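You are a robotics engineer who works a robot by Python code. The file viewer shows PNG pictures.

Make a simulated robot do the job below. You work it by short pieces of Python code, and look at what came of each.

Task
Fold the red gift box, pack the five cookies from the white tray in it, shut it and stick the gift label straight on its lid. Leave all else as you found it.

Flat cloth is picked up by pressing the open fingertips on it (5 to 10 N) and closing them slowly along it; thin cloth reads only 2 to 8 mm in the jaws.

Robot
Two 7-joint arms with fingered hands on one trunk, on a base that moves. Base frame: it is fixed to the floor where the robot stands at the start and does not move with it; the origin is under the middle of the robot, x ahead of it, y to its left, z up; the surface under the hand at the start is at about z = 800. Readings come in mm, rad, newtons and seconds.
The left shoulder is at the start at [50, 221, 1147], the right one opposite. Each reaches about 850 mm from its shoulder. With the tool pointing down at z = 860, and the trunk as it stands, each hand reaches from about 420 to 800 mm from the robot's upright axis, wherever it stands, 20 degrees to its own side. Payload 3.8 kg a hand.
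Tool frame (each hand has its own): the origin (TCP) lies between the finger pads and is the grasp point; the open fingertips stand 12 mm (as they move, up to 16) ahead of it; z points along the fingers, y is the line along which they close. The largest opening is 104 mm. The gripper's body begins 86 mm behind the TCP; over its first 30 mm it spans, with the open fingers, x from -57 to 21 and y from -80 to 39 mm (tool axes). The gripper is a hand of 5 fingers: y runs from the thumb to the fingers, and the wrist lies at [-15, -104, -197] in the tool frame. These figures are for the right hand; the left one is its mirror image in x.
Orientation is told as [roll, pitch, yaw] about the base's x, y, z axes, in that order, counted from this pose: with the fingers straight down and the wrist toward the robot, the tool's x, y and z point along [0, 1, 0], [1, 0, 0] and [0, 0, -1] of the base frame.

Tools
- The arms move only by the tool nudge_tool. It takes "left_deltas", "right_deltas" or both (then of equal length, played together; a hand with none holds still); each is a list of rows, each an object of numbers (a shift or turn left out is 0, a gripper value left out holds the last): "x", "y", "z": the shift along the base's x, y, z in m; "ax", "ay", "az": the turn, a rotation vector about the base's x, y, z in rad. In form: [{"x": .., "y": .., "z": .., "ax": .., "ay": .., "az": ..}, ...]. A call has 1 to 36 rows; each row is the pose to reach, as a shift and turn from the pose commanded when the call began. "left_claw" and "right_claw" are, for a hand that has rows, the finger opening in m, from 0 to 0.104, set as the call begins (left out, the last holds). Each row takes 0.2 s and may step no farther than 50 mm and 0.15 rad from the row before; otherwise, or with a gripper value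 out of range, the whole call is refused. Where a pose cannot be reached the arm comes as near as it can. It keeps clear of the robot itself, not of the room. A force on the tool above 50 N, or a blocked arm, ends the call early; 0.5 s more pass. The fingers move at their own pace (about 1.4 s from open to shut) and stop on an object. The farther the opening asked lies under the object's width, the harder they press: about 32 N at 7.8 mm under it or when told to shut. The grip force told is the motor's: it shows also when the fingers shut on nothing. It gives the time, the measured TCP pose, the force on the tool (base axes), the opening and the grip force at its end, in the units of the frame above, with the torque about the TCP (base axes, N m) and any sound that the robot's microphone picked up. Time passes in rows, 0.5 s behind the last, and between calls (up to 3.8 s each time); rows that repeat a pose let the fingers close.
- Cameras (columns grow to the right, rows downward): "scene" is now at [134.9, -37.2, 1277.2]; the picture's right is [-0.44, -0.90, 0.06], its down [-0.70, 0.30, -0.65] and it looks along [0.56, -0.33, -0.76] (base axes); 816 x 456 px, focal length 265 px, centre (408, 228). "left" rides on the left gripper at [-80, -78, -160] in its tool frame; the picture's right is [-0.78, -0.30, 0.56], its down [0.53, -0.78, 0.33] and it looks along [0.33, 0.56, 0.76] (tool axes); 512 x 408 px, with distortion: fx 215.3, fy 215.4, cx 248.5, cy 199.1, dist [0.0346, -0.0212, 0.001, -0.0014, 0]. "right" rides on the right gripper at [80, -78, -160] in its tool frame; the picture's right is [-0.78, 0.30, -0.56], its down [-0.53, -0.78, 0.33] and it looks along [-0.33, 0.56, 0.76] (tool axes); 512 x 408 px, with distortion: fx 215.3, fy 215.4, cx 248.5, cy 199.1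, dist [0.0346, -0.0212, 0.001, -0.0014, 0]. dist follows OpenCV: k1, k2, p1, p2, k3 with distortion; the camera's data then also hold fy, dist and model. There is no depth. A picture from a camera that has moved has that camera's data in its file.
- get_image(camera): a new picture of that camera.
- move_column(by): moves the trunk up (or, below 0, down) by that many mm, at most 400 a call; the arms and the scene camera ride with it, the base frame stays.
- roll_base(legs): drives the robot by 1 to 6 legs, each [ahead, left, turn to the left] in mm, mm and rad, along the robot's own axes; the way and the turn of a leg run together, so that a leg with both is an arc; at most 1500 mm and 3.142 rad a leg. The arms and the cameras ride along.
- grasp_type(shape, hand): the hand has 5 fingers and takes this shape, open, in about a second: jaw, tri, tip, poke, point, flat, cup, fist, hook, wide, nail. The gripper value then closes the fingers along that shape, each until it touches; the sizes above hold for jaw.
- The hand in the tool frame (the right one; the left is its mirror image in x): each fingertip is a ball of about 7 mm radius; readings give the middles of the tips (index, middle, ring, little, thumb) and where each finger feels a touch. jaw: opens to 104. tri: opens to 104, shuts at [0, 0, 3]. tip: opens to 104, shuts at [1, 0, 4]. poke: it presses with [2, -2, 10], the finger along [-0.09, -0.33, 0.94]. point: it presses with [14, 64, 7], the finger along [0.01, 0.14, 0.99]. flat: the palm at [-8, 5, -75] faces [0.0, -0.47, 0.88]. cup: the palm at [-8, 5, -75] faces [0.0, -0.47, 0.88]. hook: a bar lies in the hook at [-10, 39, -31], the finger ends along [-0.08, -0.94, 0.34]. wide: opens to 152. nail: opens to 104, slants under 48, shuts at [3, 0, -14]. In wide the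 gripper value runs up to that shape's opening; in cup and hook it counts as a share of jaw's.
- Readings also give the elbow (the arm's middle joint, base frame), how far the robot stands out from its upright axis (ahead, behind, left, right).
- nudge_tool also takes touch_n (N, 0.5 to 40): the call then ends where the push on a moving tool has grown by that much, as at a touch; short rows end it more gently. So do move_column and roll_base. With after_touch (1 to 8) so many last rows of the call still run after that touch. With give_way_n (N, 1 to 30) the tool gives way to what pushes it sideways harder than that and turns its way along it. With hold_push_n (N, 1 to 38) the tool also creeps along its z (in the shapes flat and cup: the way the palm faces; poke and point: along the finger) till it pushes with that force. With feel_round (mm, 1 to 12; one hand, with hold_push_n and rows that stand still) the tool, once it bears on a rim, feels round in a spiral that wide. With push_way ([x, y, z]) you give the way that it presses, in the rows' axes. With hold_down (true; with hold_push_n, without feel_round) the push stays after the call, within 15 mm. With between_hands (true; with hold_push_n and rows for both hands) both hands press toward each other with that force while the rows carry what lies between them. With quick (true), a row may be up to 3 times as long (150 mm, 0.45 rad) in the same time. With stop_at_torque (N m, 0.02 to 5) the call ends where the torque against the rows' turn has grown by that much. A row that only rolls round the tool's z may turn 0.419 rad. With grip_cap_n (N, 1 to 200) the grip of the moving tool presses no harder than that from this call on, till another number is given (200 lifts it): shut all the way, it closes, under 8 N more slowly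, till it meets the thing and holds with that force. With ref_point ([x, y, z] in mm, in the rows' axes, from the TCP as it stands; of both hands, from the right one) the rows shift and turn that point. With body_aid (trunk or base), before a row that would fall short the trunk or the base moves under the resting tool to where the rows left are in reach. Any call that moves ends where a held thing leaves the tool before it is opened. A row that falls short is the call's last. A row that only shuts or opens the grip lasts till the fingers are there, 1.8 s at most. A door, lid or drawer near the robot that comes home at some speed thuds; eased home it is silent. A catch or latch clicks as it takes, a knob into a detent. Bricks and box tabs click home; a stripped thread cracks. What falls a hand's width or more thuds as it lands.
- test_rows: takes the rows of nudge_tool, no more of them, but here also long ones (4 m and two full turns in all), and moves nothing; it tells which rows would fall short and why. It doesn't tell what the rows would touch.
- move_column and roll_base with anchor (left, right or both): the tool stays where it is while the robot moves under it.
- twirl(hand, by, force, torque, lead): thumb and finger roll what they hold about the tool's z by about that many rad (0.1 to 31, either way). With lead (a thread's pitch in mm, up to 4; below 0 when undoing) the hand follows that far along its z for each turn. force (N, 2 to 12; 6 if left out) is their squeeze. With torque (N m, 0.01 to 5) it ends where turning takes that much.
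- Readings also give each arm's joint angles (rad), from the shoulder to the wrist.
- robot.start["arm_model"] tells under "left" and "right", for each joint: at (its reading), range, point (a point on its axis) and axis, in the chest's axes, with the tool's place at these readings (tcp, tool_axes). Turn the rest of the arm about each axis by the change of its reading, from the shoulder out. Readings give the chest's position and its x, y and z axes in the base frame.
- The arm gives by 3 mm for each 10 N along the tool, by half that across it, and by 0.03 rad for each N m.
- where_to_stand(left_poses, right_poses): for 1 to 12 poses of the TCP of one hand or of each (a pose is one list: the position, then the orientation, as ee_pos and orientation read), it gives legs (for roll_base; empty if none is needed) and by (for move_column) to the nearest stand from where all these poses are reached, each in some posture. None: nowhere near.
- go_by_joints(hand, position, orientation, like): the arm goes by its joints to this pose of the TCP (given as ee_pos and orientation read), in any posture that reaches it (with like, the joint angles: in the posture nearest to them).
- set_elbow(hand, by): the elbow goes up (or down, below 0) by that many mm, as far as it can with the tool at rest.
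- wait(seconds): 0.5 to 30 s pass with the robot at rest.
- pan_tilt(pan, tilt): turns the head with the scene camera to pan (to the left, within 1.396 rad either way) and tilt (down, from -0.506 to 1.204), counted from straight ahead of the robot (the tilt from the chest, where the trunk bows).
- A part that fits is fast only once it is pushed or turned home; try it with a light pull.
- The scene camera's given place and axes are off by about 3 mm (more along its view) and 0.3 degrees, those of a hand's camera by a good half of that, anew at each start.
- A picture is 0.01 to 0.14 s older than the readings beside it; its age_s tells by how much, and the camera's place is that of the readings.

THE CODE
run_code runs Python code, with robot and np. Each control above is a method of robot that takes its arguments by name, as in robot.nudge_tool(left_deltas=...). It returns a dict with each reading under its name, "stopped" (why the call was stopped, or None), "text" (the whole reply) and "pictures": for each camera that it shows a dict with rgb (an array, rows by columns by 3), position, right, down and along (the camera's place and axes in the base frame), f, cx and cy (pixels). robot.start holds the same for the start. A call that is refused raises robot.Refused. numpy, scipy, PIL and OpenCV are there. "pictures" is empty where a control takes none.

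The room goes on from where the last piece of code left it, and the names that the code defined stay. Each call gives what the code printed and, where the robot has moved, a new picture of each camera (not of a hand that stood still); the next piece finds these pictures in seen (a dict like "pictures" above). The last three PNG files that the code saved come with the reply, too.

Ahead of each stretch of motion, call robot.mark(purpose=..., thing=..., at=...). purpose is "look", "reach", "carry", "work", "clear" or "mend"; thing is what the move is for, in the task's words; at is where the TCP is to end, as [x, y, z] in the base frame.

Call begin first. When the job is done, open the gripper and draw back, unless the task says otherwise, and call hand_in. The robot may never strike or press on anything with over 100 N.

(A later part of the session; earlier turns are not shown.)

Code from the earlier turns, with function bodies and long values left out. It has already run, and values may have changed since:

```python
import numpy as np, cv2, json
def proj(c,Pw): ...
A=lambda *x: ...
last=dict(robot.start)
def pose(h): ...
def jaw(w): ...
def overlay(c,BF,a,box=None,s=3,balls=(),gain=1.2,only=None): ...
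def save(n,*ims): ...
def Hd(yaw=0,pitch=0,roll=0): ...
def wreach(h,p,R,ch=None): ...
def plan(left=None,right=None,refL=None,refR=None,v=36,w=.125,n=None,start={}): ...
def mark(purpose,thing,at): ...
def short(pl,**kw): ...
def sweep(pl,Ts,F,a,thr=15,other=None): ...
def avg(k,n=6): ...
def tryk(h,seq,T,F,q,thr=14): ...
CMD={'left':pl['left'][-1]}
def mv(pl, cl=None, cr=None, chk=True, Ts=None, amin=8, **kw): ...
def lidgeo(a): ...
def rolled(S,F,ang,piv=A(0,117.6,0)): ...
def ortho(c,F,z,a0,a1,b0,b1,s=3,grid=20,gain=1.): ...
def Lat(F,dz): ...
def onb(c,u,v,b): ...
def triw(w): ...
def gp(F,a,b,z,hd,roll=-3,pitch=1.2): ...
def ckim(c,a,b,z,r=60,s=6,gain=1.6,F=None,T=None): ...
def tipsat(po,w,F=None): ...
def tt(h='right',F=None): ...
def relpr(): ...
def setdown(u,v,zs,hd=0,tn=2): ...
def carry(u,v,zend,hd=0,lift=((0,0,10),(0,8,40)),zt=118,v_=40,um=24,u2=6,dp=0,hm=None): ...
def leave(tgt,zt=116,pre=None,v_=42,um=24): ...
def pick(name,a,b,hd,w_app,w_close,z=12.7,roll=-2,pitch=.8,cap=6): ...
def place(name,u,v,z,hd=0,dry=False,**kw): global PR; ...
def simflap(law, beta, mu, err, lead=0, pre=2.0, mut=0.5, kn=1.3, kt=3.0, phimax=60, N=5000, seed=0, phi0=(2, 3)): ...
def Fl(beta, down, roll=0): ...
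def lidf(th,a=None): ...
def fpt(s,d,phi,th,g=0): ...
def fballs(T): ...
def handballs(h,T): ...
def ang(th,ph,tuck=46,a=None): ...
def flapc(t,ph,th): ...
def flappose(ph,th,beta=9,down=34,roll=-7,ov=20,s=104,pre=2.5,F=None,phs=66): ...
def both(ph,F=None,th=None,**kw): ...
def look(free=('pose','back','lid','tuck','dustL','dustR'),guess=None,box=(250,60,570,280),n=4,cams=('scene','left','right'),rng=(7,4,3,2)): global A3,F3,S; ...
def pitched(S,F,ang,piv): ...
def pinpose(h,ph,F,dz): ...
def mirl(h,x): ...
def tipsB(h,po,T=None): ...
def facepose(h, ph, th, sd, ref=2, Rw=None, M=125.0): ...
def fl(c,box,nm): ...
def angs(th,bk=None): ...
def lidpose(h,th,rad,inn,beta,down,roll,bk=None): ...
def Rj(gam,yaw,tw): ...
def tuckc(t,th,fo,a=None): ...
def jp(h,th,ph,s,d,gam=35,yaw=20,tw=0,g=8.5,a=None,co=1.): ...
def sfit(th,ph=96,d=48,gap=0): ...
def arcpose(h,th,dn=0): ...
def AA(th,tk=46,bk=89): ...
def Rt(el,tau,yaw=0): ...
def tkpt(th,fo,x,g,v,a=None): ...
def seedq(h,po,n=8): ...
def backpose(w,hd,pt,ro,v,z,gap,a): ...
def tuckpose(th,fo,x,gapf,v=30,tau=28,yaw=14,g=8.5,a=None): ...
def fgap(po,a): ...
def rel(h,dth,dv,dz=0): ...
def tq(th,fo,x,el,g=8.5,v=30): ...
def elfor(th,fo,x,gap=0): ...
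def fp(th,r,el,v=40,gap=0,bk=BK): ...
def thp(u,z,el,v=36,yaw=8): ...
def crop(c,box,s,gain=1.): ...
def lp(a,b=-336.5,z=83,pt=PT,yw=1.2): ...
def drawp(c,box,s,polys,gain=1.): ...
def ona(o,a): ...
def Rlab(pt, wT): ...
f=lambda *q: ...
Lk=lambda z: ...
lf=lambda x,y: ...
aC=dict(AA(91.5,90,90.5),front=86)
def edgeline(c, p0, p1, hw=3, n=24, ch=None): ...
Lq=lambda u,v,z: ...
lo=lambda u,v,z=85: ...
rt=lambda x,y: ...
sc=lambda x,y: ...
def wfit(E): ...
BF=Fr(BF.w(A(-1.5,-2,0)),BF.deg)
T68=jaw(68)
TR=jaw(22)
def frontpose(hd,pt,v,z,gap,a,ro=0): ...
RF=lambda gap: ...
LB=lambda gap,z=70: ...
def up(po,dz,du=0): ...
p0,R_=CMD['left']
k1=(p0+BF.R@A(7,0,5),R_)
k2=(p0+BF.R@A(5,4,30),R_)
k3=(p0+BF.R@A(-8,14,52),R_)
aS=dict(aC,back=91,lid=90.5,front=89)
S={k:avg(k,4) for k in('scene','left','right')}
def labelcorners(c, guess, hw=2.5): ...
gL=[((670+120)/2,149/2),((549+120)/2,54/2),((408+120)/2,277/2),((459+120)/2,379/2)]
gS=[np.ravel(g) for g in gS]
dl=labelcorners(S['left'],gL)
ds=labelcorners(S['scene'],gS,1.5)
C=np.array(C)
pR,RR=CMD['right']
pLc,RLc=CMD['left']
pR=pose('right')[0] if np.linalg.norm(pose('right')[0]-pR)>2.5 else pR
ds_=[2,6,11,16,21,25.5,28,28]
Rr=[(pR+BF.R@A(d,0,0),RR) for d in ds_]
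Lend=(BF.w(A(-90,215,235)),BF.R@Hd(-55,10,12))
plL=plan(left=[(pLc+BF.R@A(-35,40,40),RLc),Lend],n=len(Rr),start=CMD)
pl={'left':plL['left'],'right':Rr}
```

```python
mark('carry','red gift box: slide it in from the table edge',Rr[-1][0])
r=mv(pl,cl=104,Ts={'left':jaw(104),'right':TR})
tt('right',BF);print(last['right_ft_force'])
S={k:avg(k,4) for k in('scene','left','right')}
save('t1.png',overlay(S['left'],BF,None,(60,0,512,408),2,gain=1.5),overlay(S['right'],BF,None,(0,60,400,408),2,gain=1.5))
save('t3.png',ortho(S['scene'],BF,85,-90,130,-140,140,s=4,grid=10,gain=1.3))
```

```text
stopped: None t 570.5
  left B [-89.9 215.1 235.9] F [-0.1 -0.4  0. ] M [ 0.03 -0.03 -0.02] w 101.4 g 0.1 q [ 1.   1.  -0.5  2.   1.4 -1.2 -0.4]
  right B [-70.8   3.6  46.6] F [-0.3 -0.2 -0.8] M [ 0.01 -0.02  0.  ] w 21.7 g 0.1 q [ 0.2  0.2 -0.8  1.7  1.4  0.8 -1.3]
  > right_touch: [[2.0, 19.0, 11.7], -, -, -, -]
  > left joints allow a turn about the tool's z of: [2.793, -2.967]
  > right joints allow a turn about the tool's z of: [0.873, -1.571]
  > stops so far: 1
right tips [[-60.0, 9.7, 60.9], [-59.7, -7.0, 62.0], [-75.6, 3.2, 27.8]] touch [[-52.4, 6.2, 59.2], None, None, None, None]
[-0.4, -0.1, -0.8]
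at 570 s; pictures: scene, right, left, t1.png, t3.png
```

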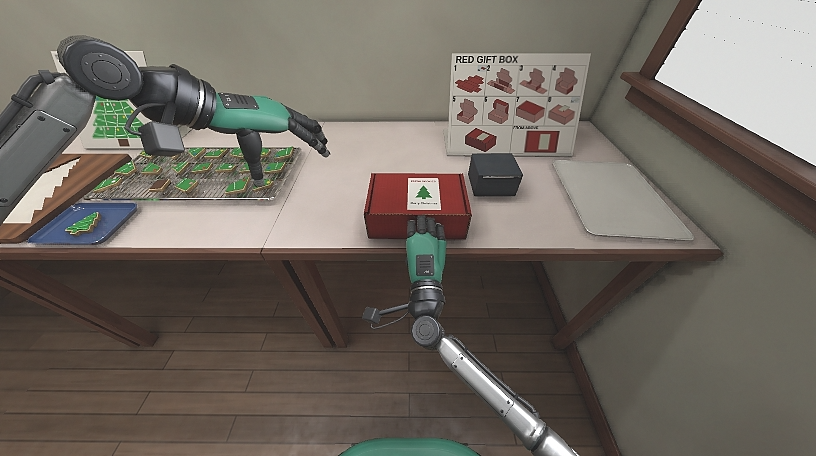

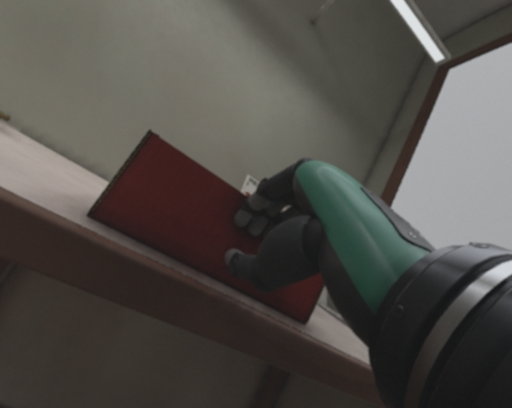

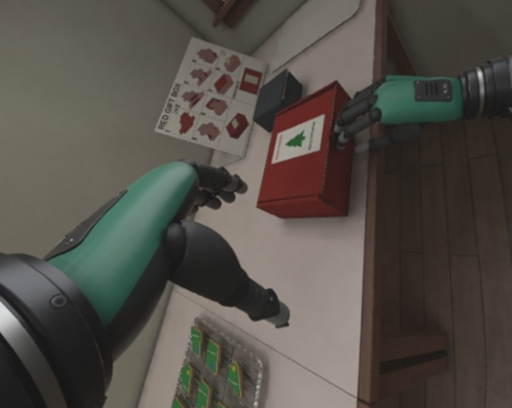

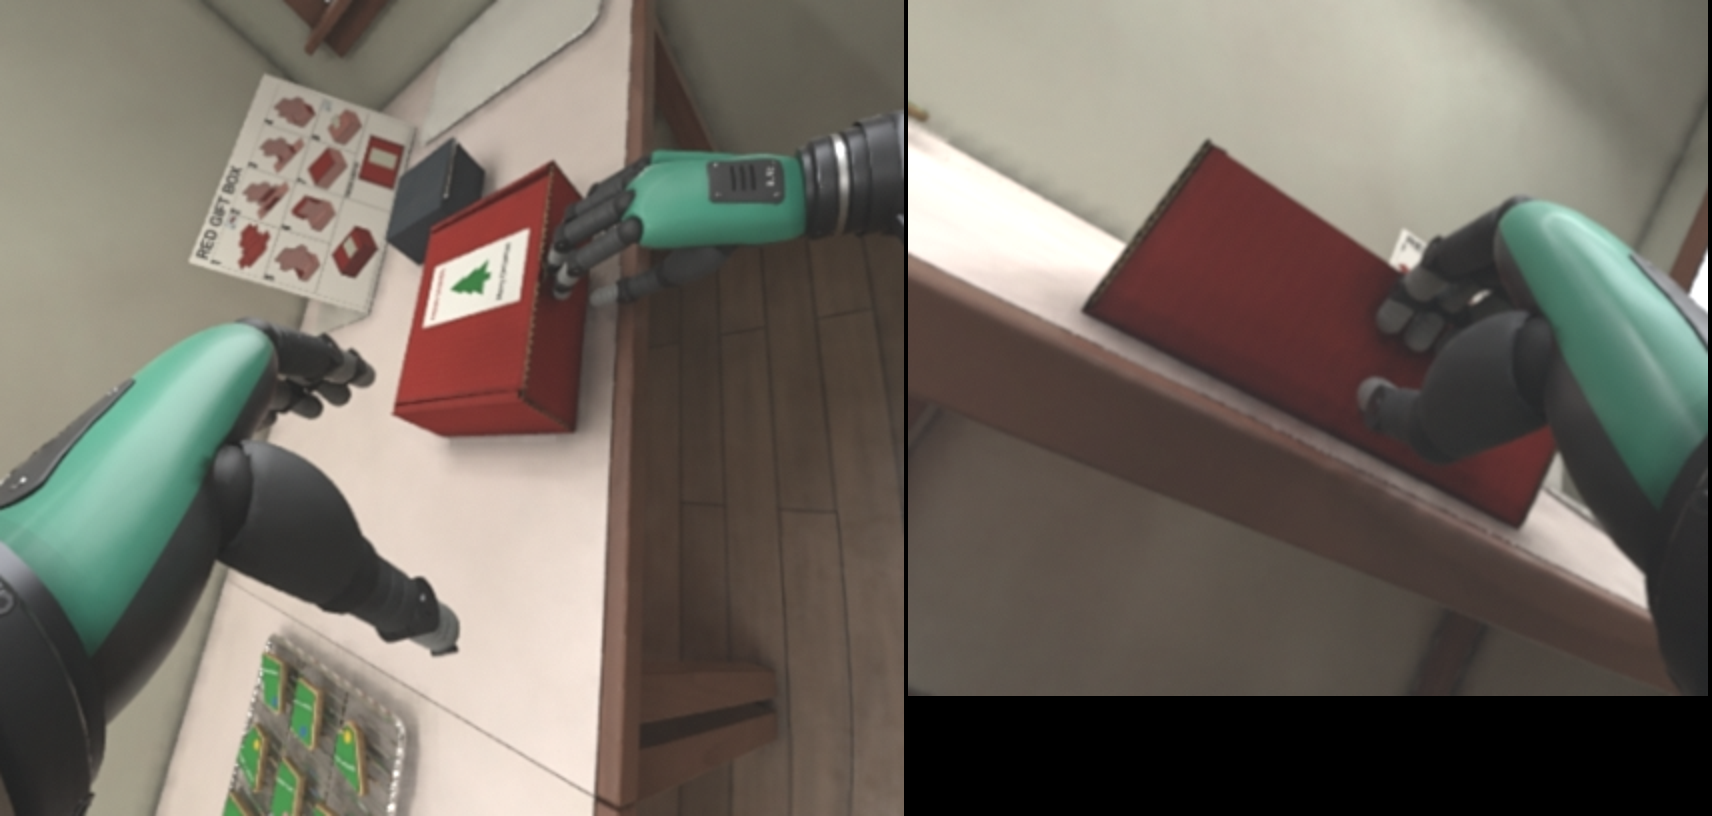

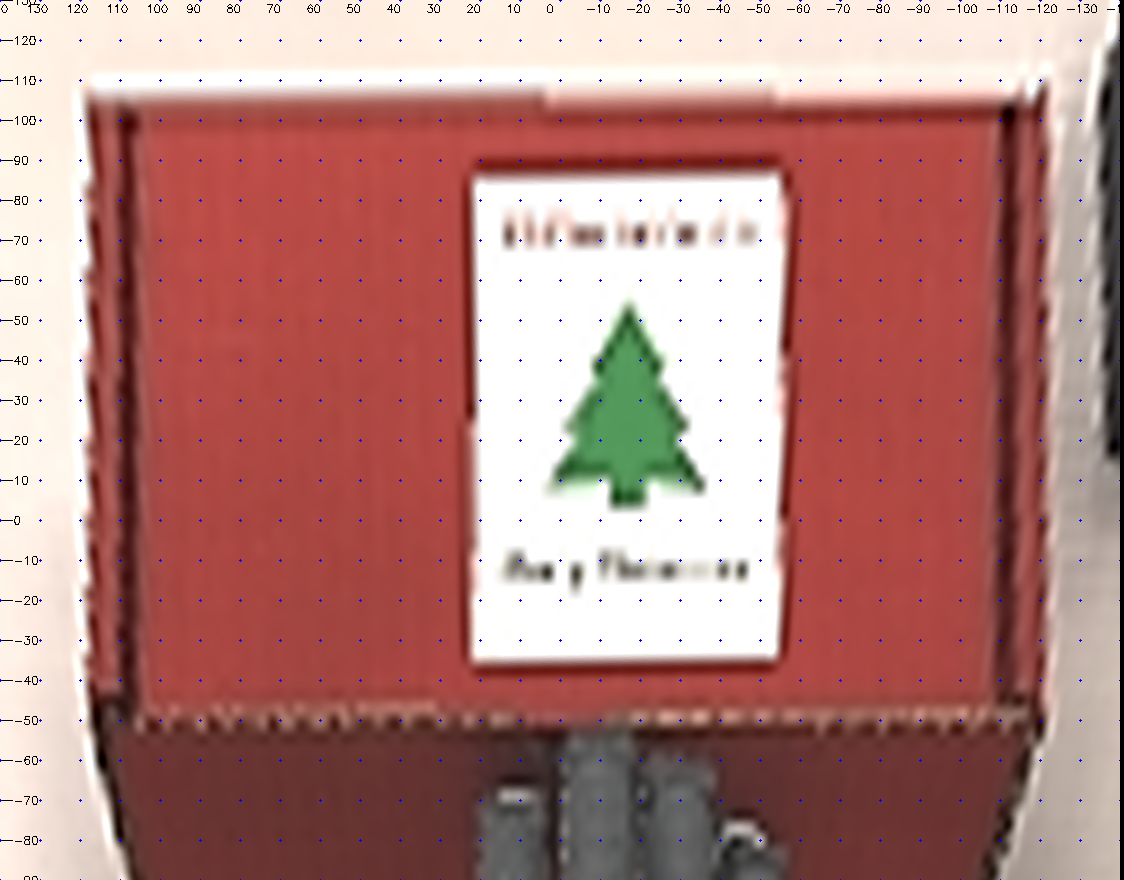

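```python
BFold=BF
pR,RR=CMD['right']
k1=(pR+BF.R@A(-36,-4,14),RR)
Rend=(BF.w(A(-175,-150,190)),BF.R@Hd(22,48,0))
pl1=plan(right=[k1],n=3,start=CMD)
pl2=plan(right=[(pR+BF.R@A(-70,-35,55),BF.R@Hd(8,61,0)),Rend],start={'right':k1})
both={'right':pl1['right']+pl2['right']}
print(short(both));print(sweep(pl2,{'right':jaw(104)},BF,{},thr=25))
mark('clear','red gift box',Rend[0])
if 'every row' in short(both):
    r=mv(pl1,chk=False)
    r=mv(pl2,cr=104,chk=False)
S={k:avg(k,4) for k in('scene','left','right')}
save('t1.png',overlay(S['left'],BF,None,(200,30,420,260),4,gain=1.5),overlay(S['right'],BF,None,(0,60,330,360),3,gain=1.5))
save('t3.png',overlay(S['scene'],BF,None,(330,130,530,270),5))
```

```text
N=10 right hand would fall short: row 9, 10 (row 9: joint 4 at its end (1 is at the shoulder); short by 38.0 mm and 0.087 rad; the last pose is in reach with the trunk moved by 50.0 mm; with body_aid the robot looks for a place from which the rows are in reach)
{'r:front': (6, 't2', 0), 'hands': (177, 'r2', 'i2', 0)}
at 570 s; pictures: scene, t1.png, t3.png
```

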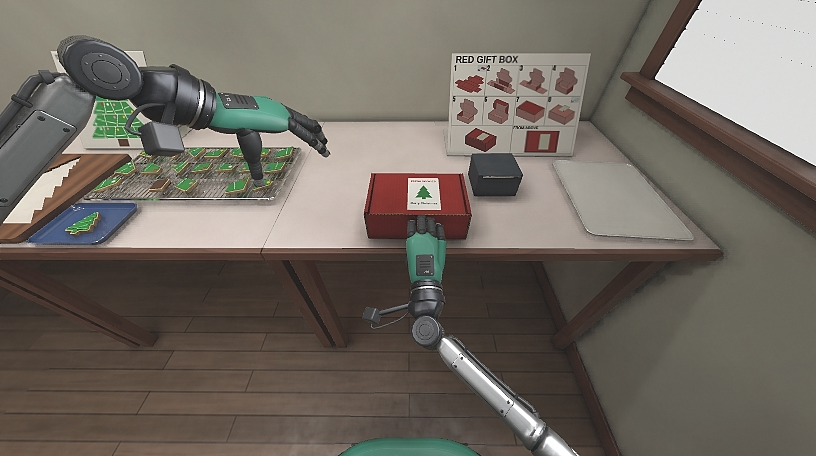

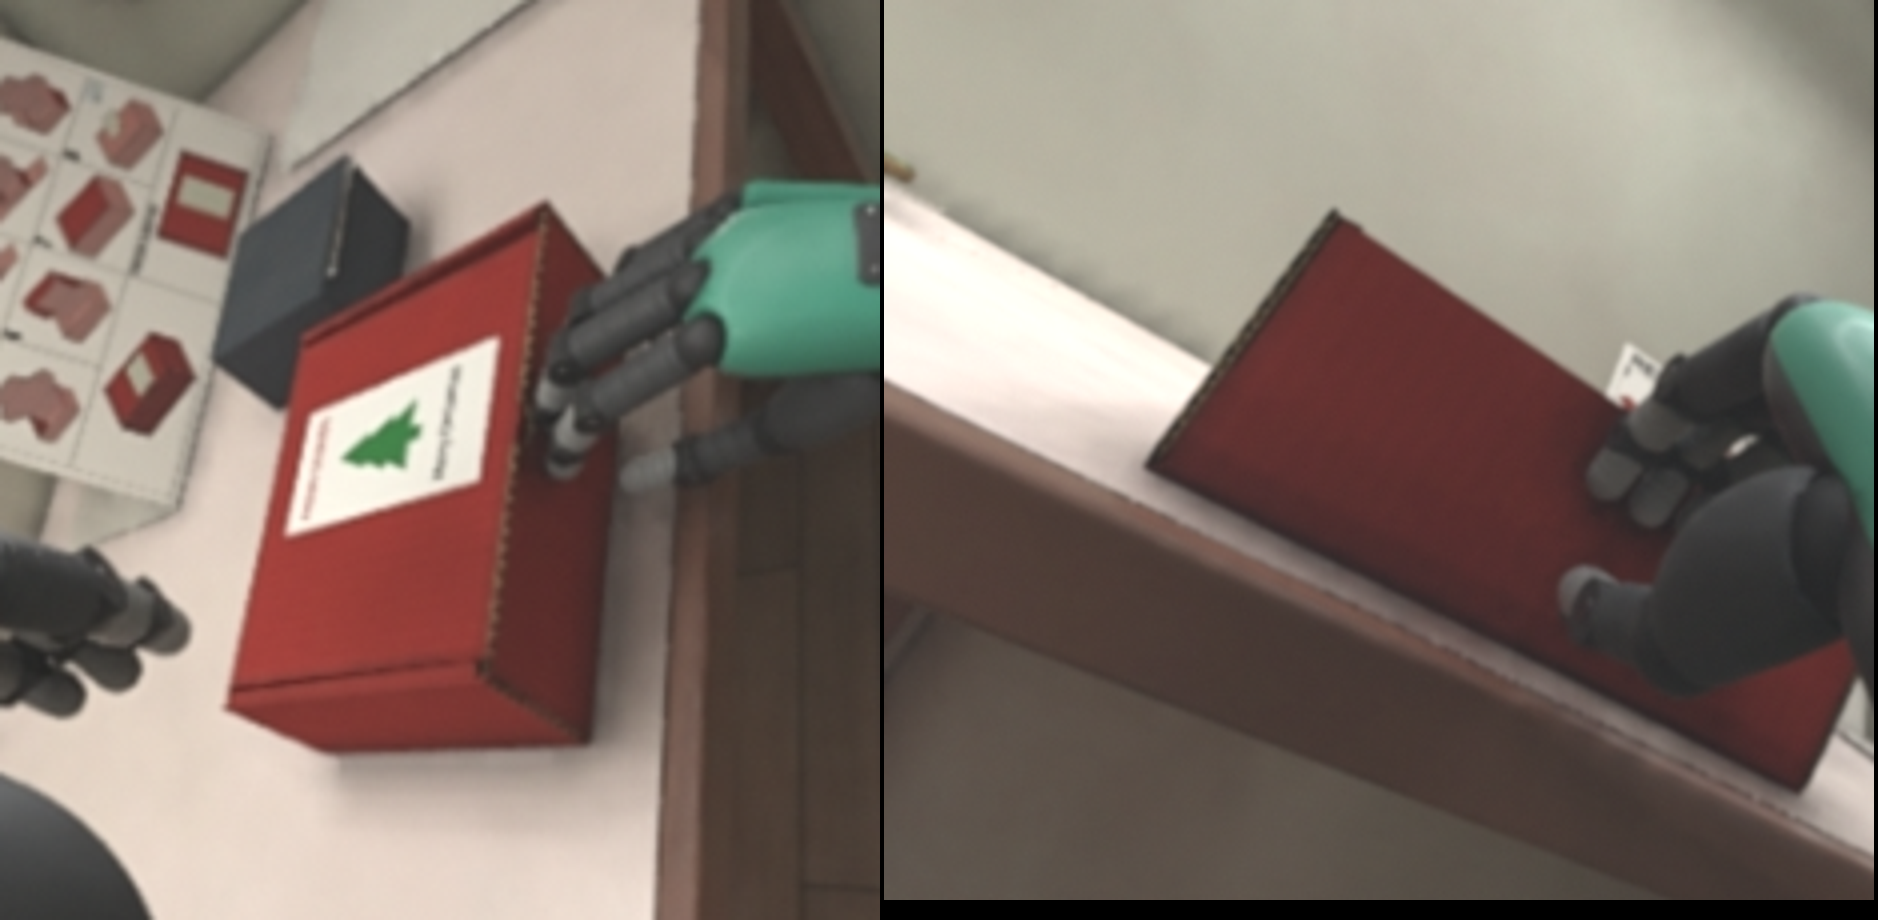

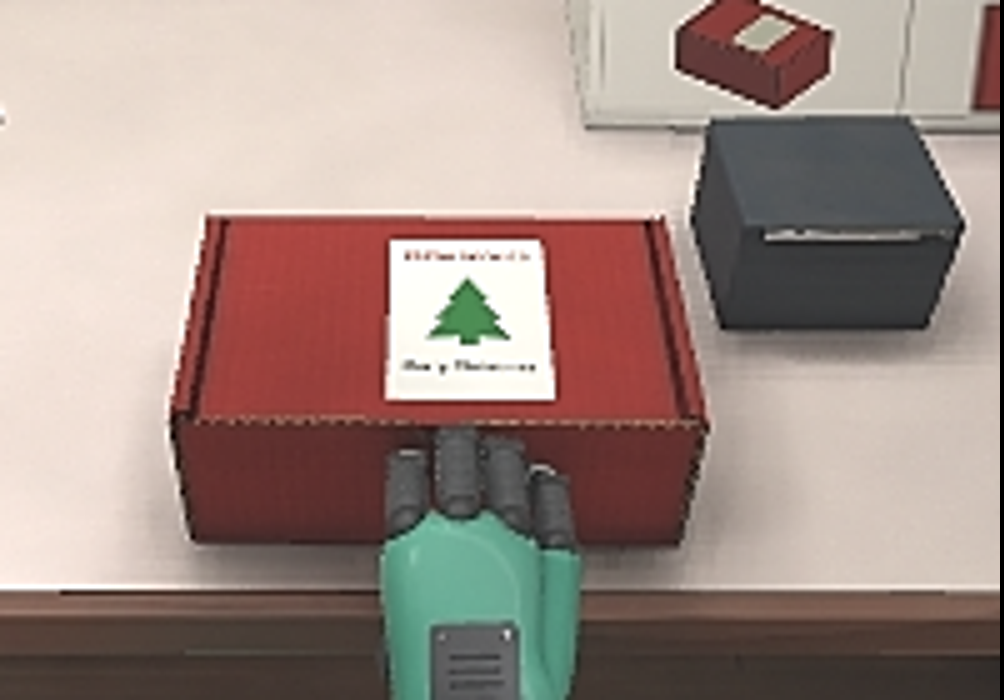

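```python
Rend=(BF.w(A(-150,-105,165)),BF.R@Hd(16,58,0))
pl2=plan(right=[(pR+BF.R@A(-60,-32,52),BF.R@Hd(6,63,0)),Rend],start={'right':k1},n=6)
both={'right':pl1['right']+pl2['right']}
s_=short(both);print(s_,round(wreach('right',*Rend)));print(sweep(pl2,{'right':jaw(104)},BF,{},thr=25))
mark('clear','red gift box',Rend[0])
if 'every row' in s_:
    r=mv(pl1,chk=False)
    r=mv(pl2,cr=104,chk=False)
    S={k:avg(k,4) for k in('scene','left','right')}
    save('t1.png',overlay(S['left'],BF,None,(200,30,420,260),4,gain=1.5),overlay(S['right'],BF,None,(0,60,330,360),3,gain=1.5))
    save('t3.png',overlay(S['scene'],BF,None,(330,130,530,270),5))
```

```text
N=9 every row is in reach 273
{'r:front': (5, 't2', 0), 'hands': (177, 'r2', 'i2', 0)}
stopped: None t 571.6
  right B [-106.2   -1.    60.9] F [-0.2 -0.1 -0.5] M [-0.03  0.01  0.  ] w 21.7 g 0.0 q [ 0.1  0.2 -0.8  1.8  1.4  0.8 -1.4]
  > right joints allow a turn about the tool's z of: [0.873, -1.571]
  > stops so far: 1
stopped: None t 573.3
  right B [-150.3 -101.9  165.1] F [-0.4  0.5 -0.1] M [ 0.01 -0.02  0.  ] w 97.1 g 0.0 q [-0.1  0.8 -0.4  2.4  2.3  0.6 -1.8]
  > right joints allow a turn about the tool's z of: [1.047, -1.047]
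  > stops so far: 1
  off right [-0.3  3.1  0.1] 0.3
at 574 s; pictures: scene, right, t1.png, t3.png
```

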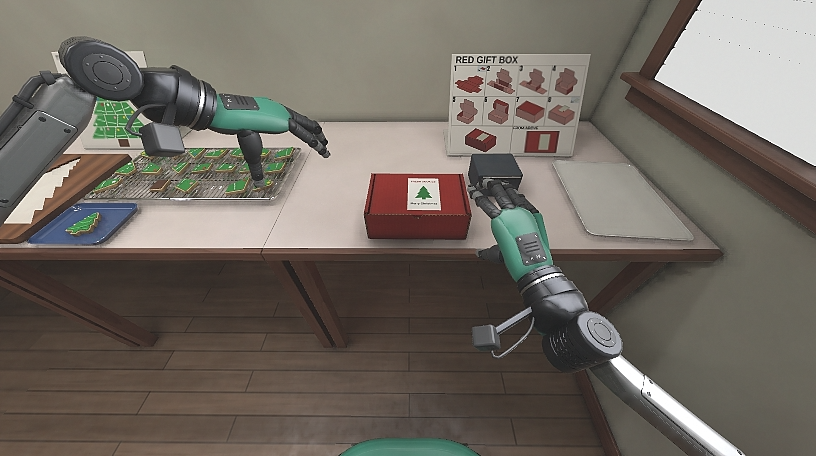

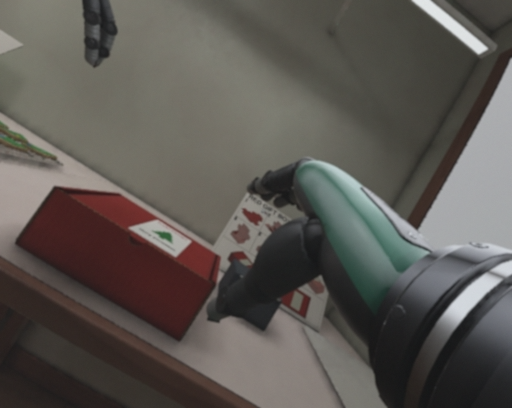

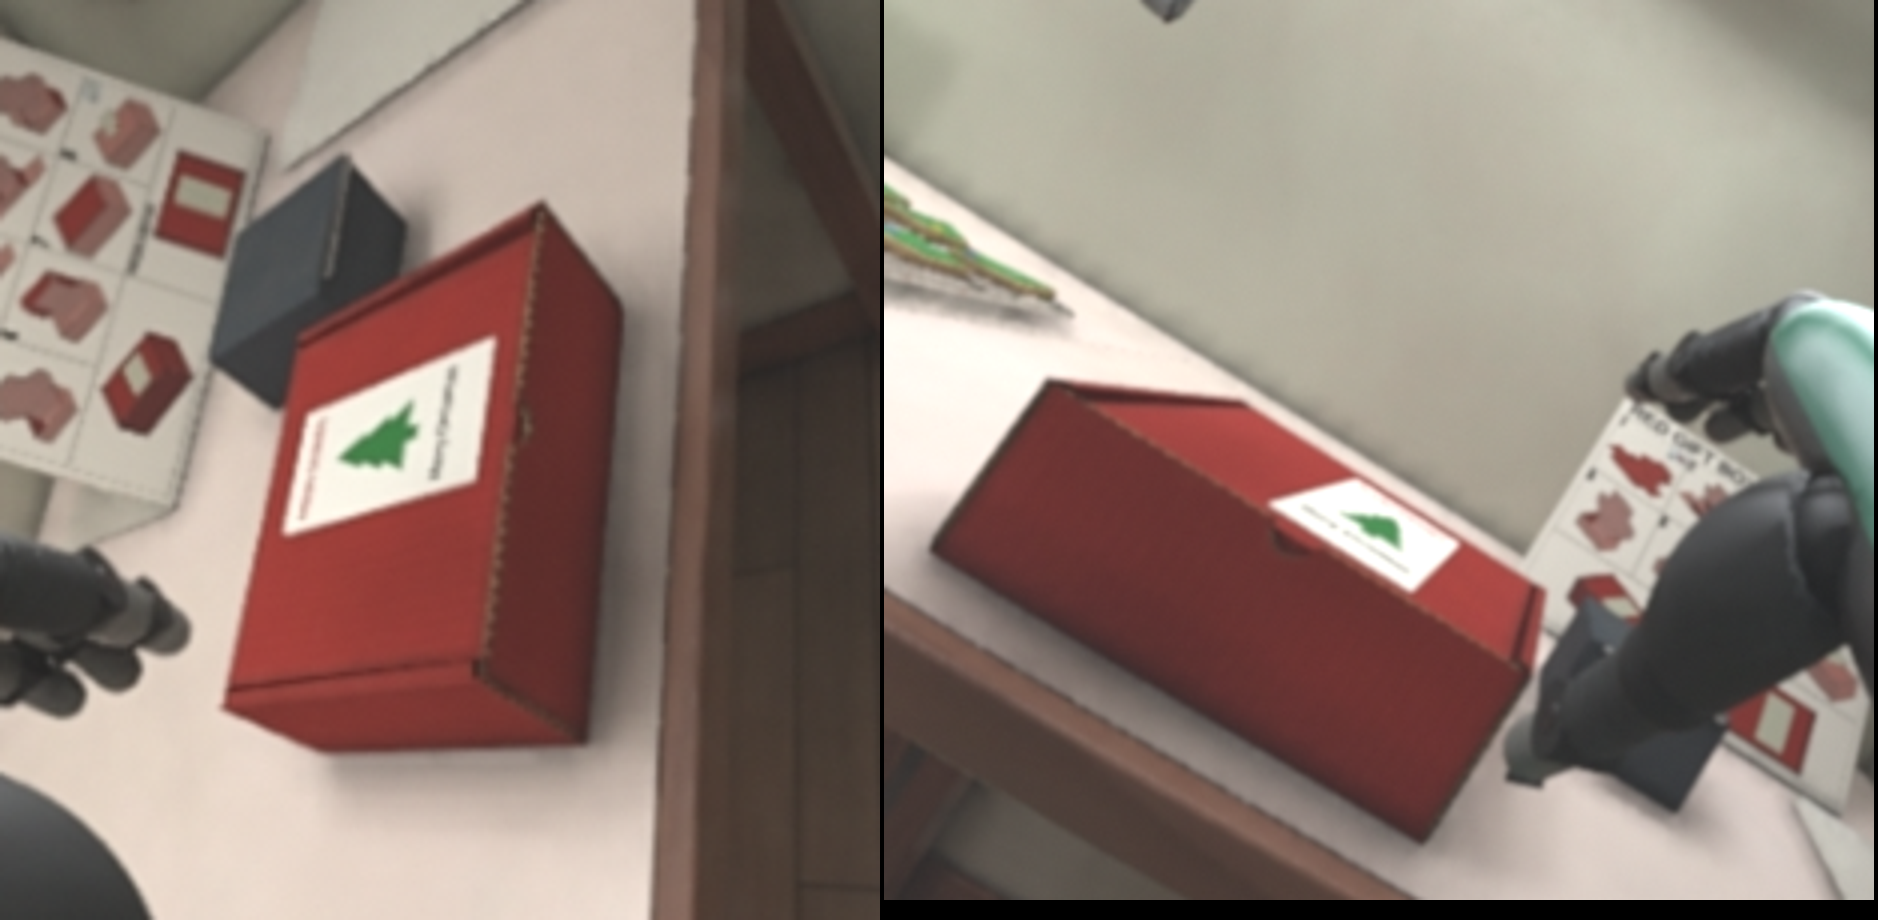

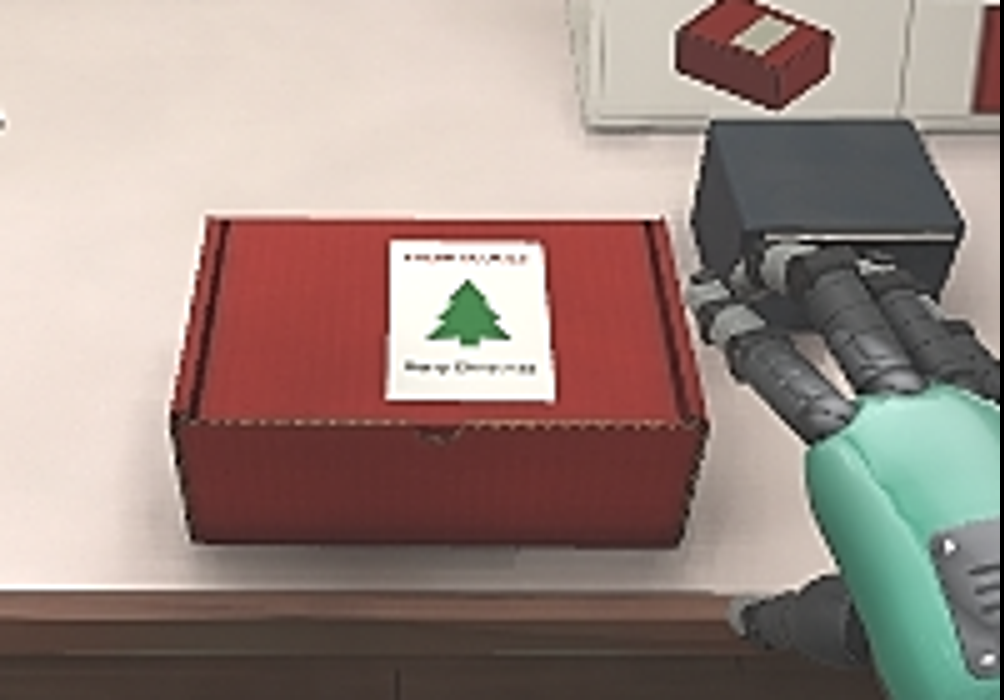

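```python
S={k:avg(k,6) for k in('scene','left','right')}
def ondz(c,d,z):
    o=BF.l(np.array(c['position']));dd=BF.R.T@d;return o+dd*(z-o[2])/dd[2]
G=[(-35,22),(-34,-55),(84,-56),(84,21)]
res={}
for k,hw in(('scene',1.5),('left',2.5)):
    g=[np.ravel(proj(S[k],BF.w(A(u,v,85.5)))) for u,v in G]
    d=labelcorners(S[k],g,hw);res[k]=d
    C=np.array([ondz(S[k],x,85.5) for x in d])
    ax=(C[2]+C[3]-C[0]-C[1])/2
    def ang(p,q,z,hw=1.5):
        n=edgeline(S[k],np.ravel(proj(S[k],BF.w(A(*p,z)))),np.ravel(proj(S[k],BF.w(A(*q,z)))),hw=hw)[0];n=BF.R.T@n;t=np.cross(n,[0,0,1]);t*=np.sign(t[1]);return np.degrees(np.arctan2(-t[0],t[1]))
    print(k,'label centre',C.mean(0).round(1),'label yaw',np.degrees(np.arctan2(ax[1],ax[0])).round(2),'back edge yaw',ang((105,-100),(104,100),85.5,2.5).round(2))
for a_,b_ in zip(res['left'],res['scene']):
    M=np.zeros((3,3));bb=np.zeros(3)
    for o,d in((np.array(S['left']['position']),a_),(np.array(S['scene']['position']),b_)):
        m=np.eye(3)-np.outer(d,d);M+=m;bb+=m@o
    print(BF.l(np.linalg.solve(M,bb)).round(1))
print(last['left_grip_width'],last['right_grip_width'])
save('t1.png',overlay(S['scene'],BF,None,(0,40,816,300),2,gain=1.0))
```

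```text
scene label centre [ 25.5 -16.7  85.5] label yaw -0.44 back edge yaw 0.36
left label centre [ 21.5 -16.7  85.5] label yaw -2.08 back edge yaw -0.14
[-35.7  22.2  84.7]
[-37.2 -53.7  86.2]
[ 77.3 -54.7  89.5]
[80.5 21.4 88.1]
101.4 97.1
at 576 s; pictures: t1.png
```

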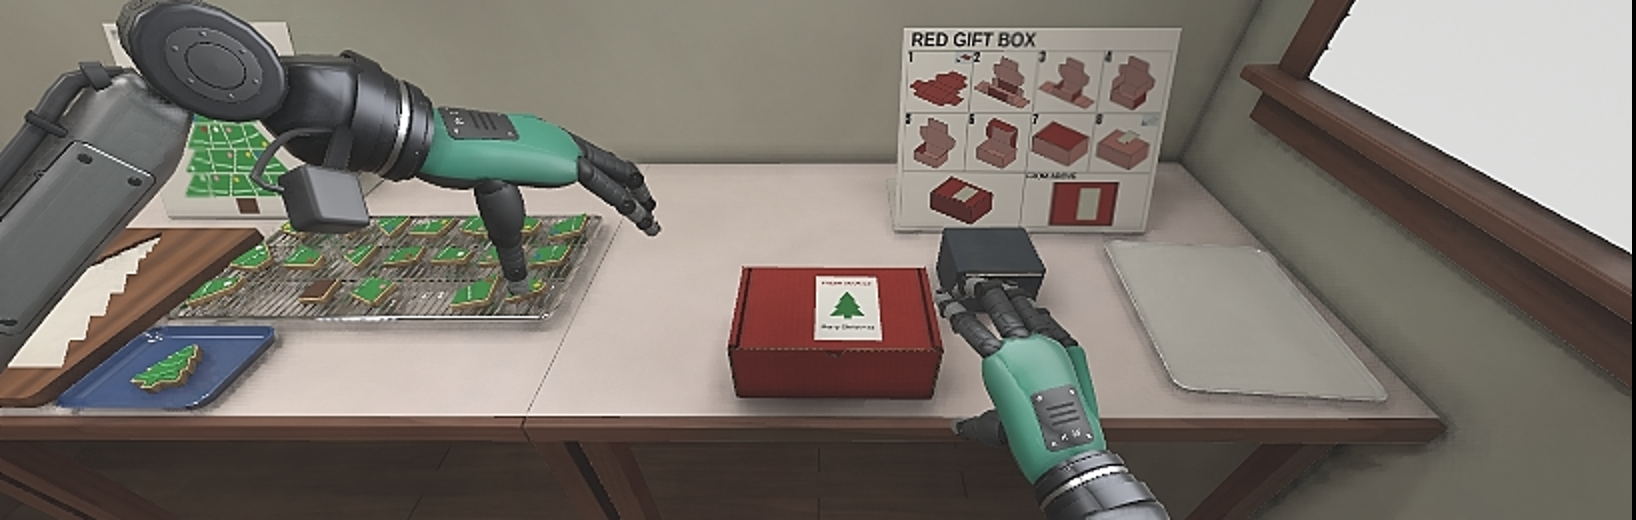

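Request:
hand_in()

```text
Handed in.
```

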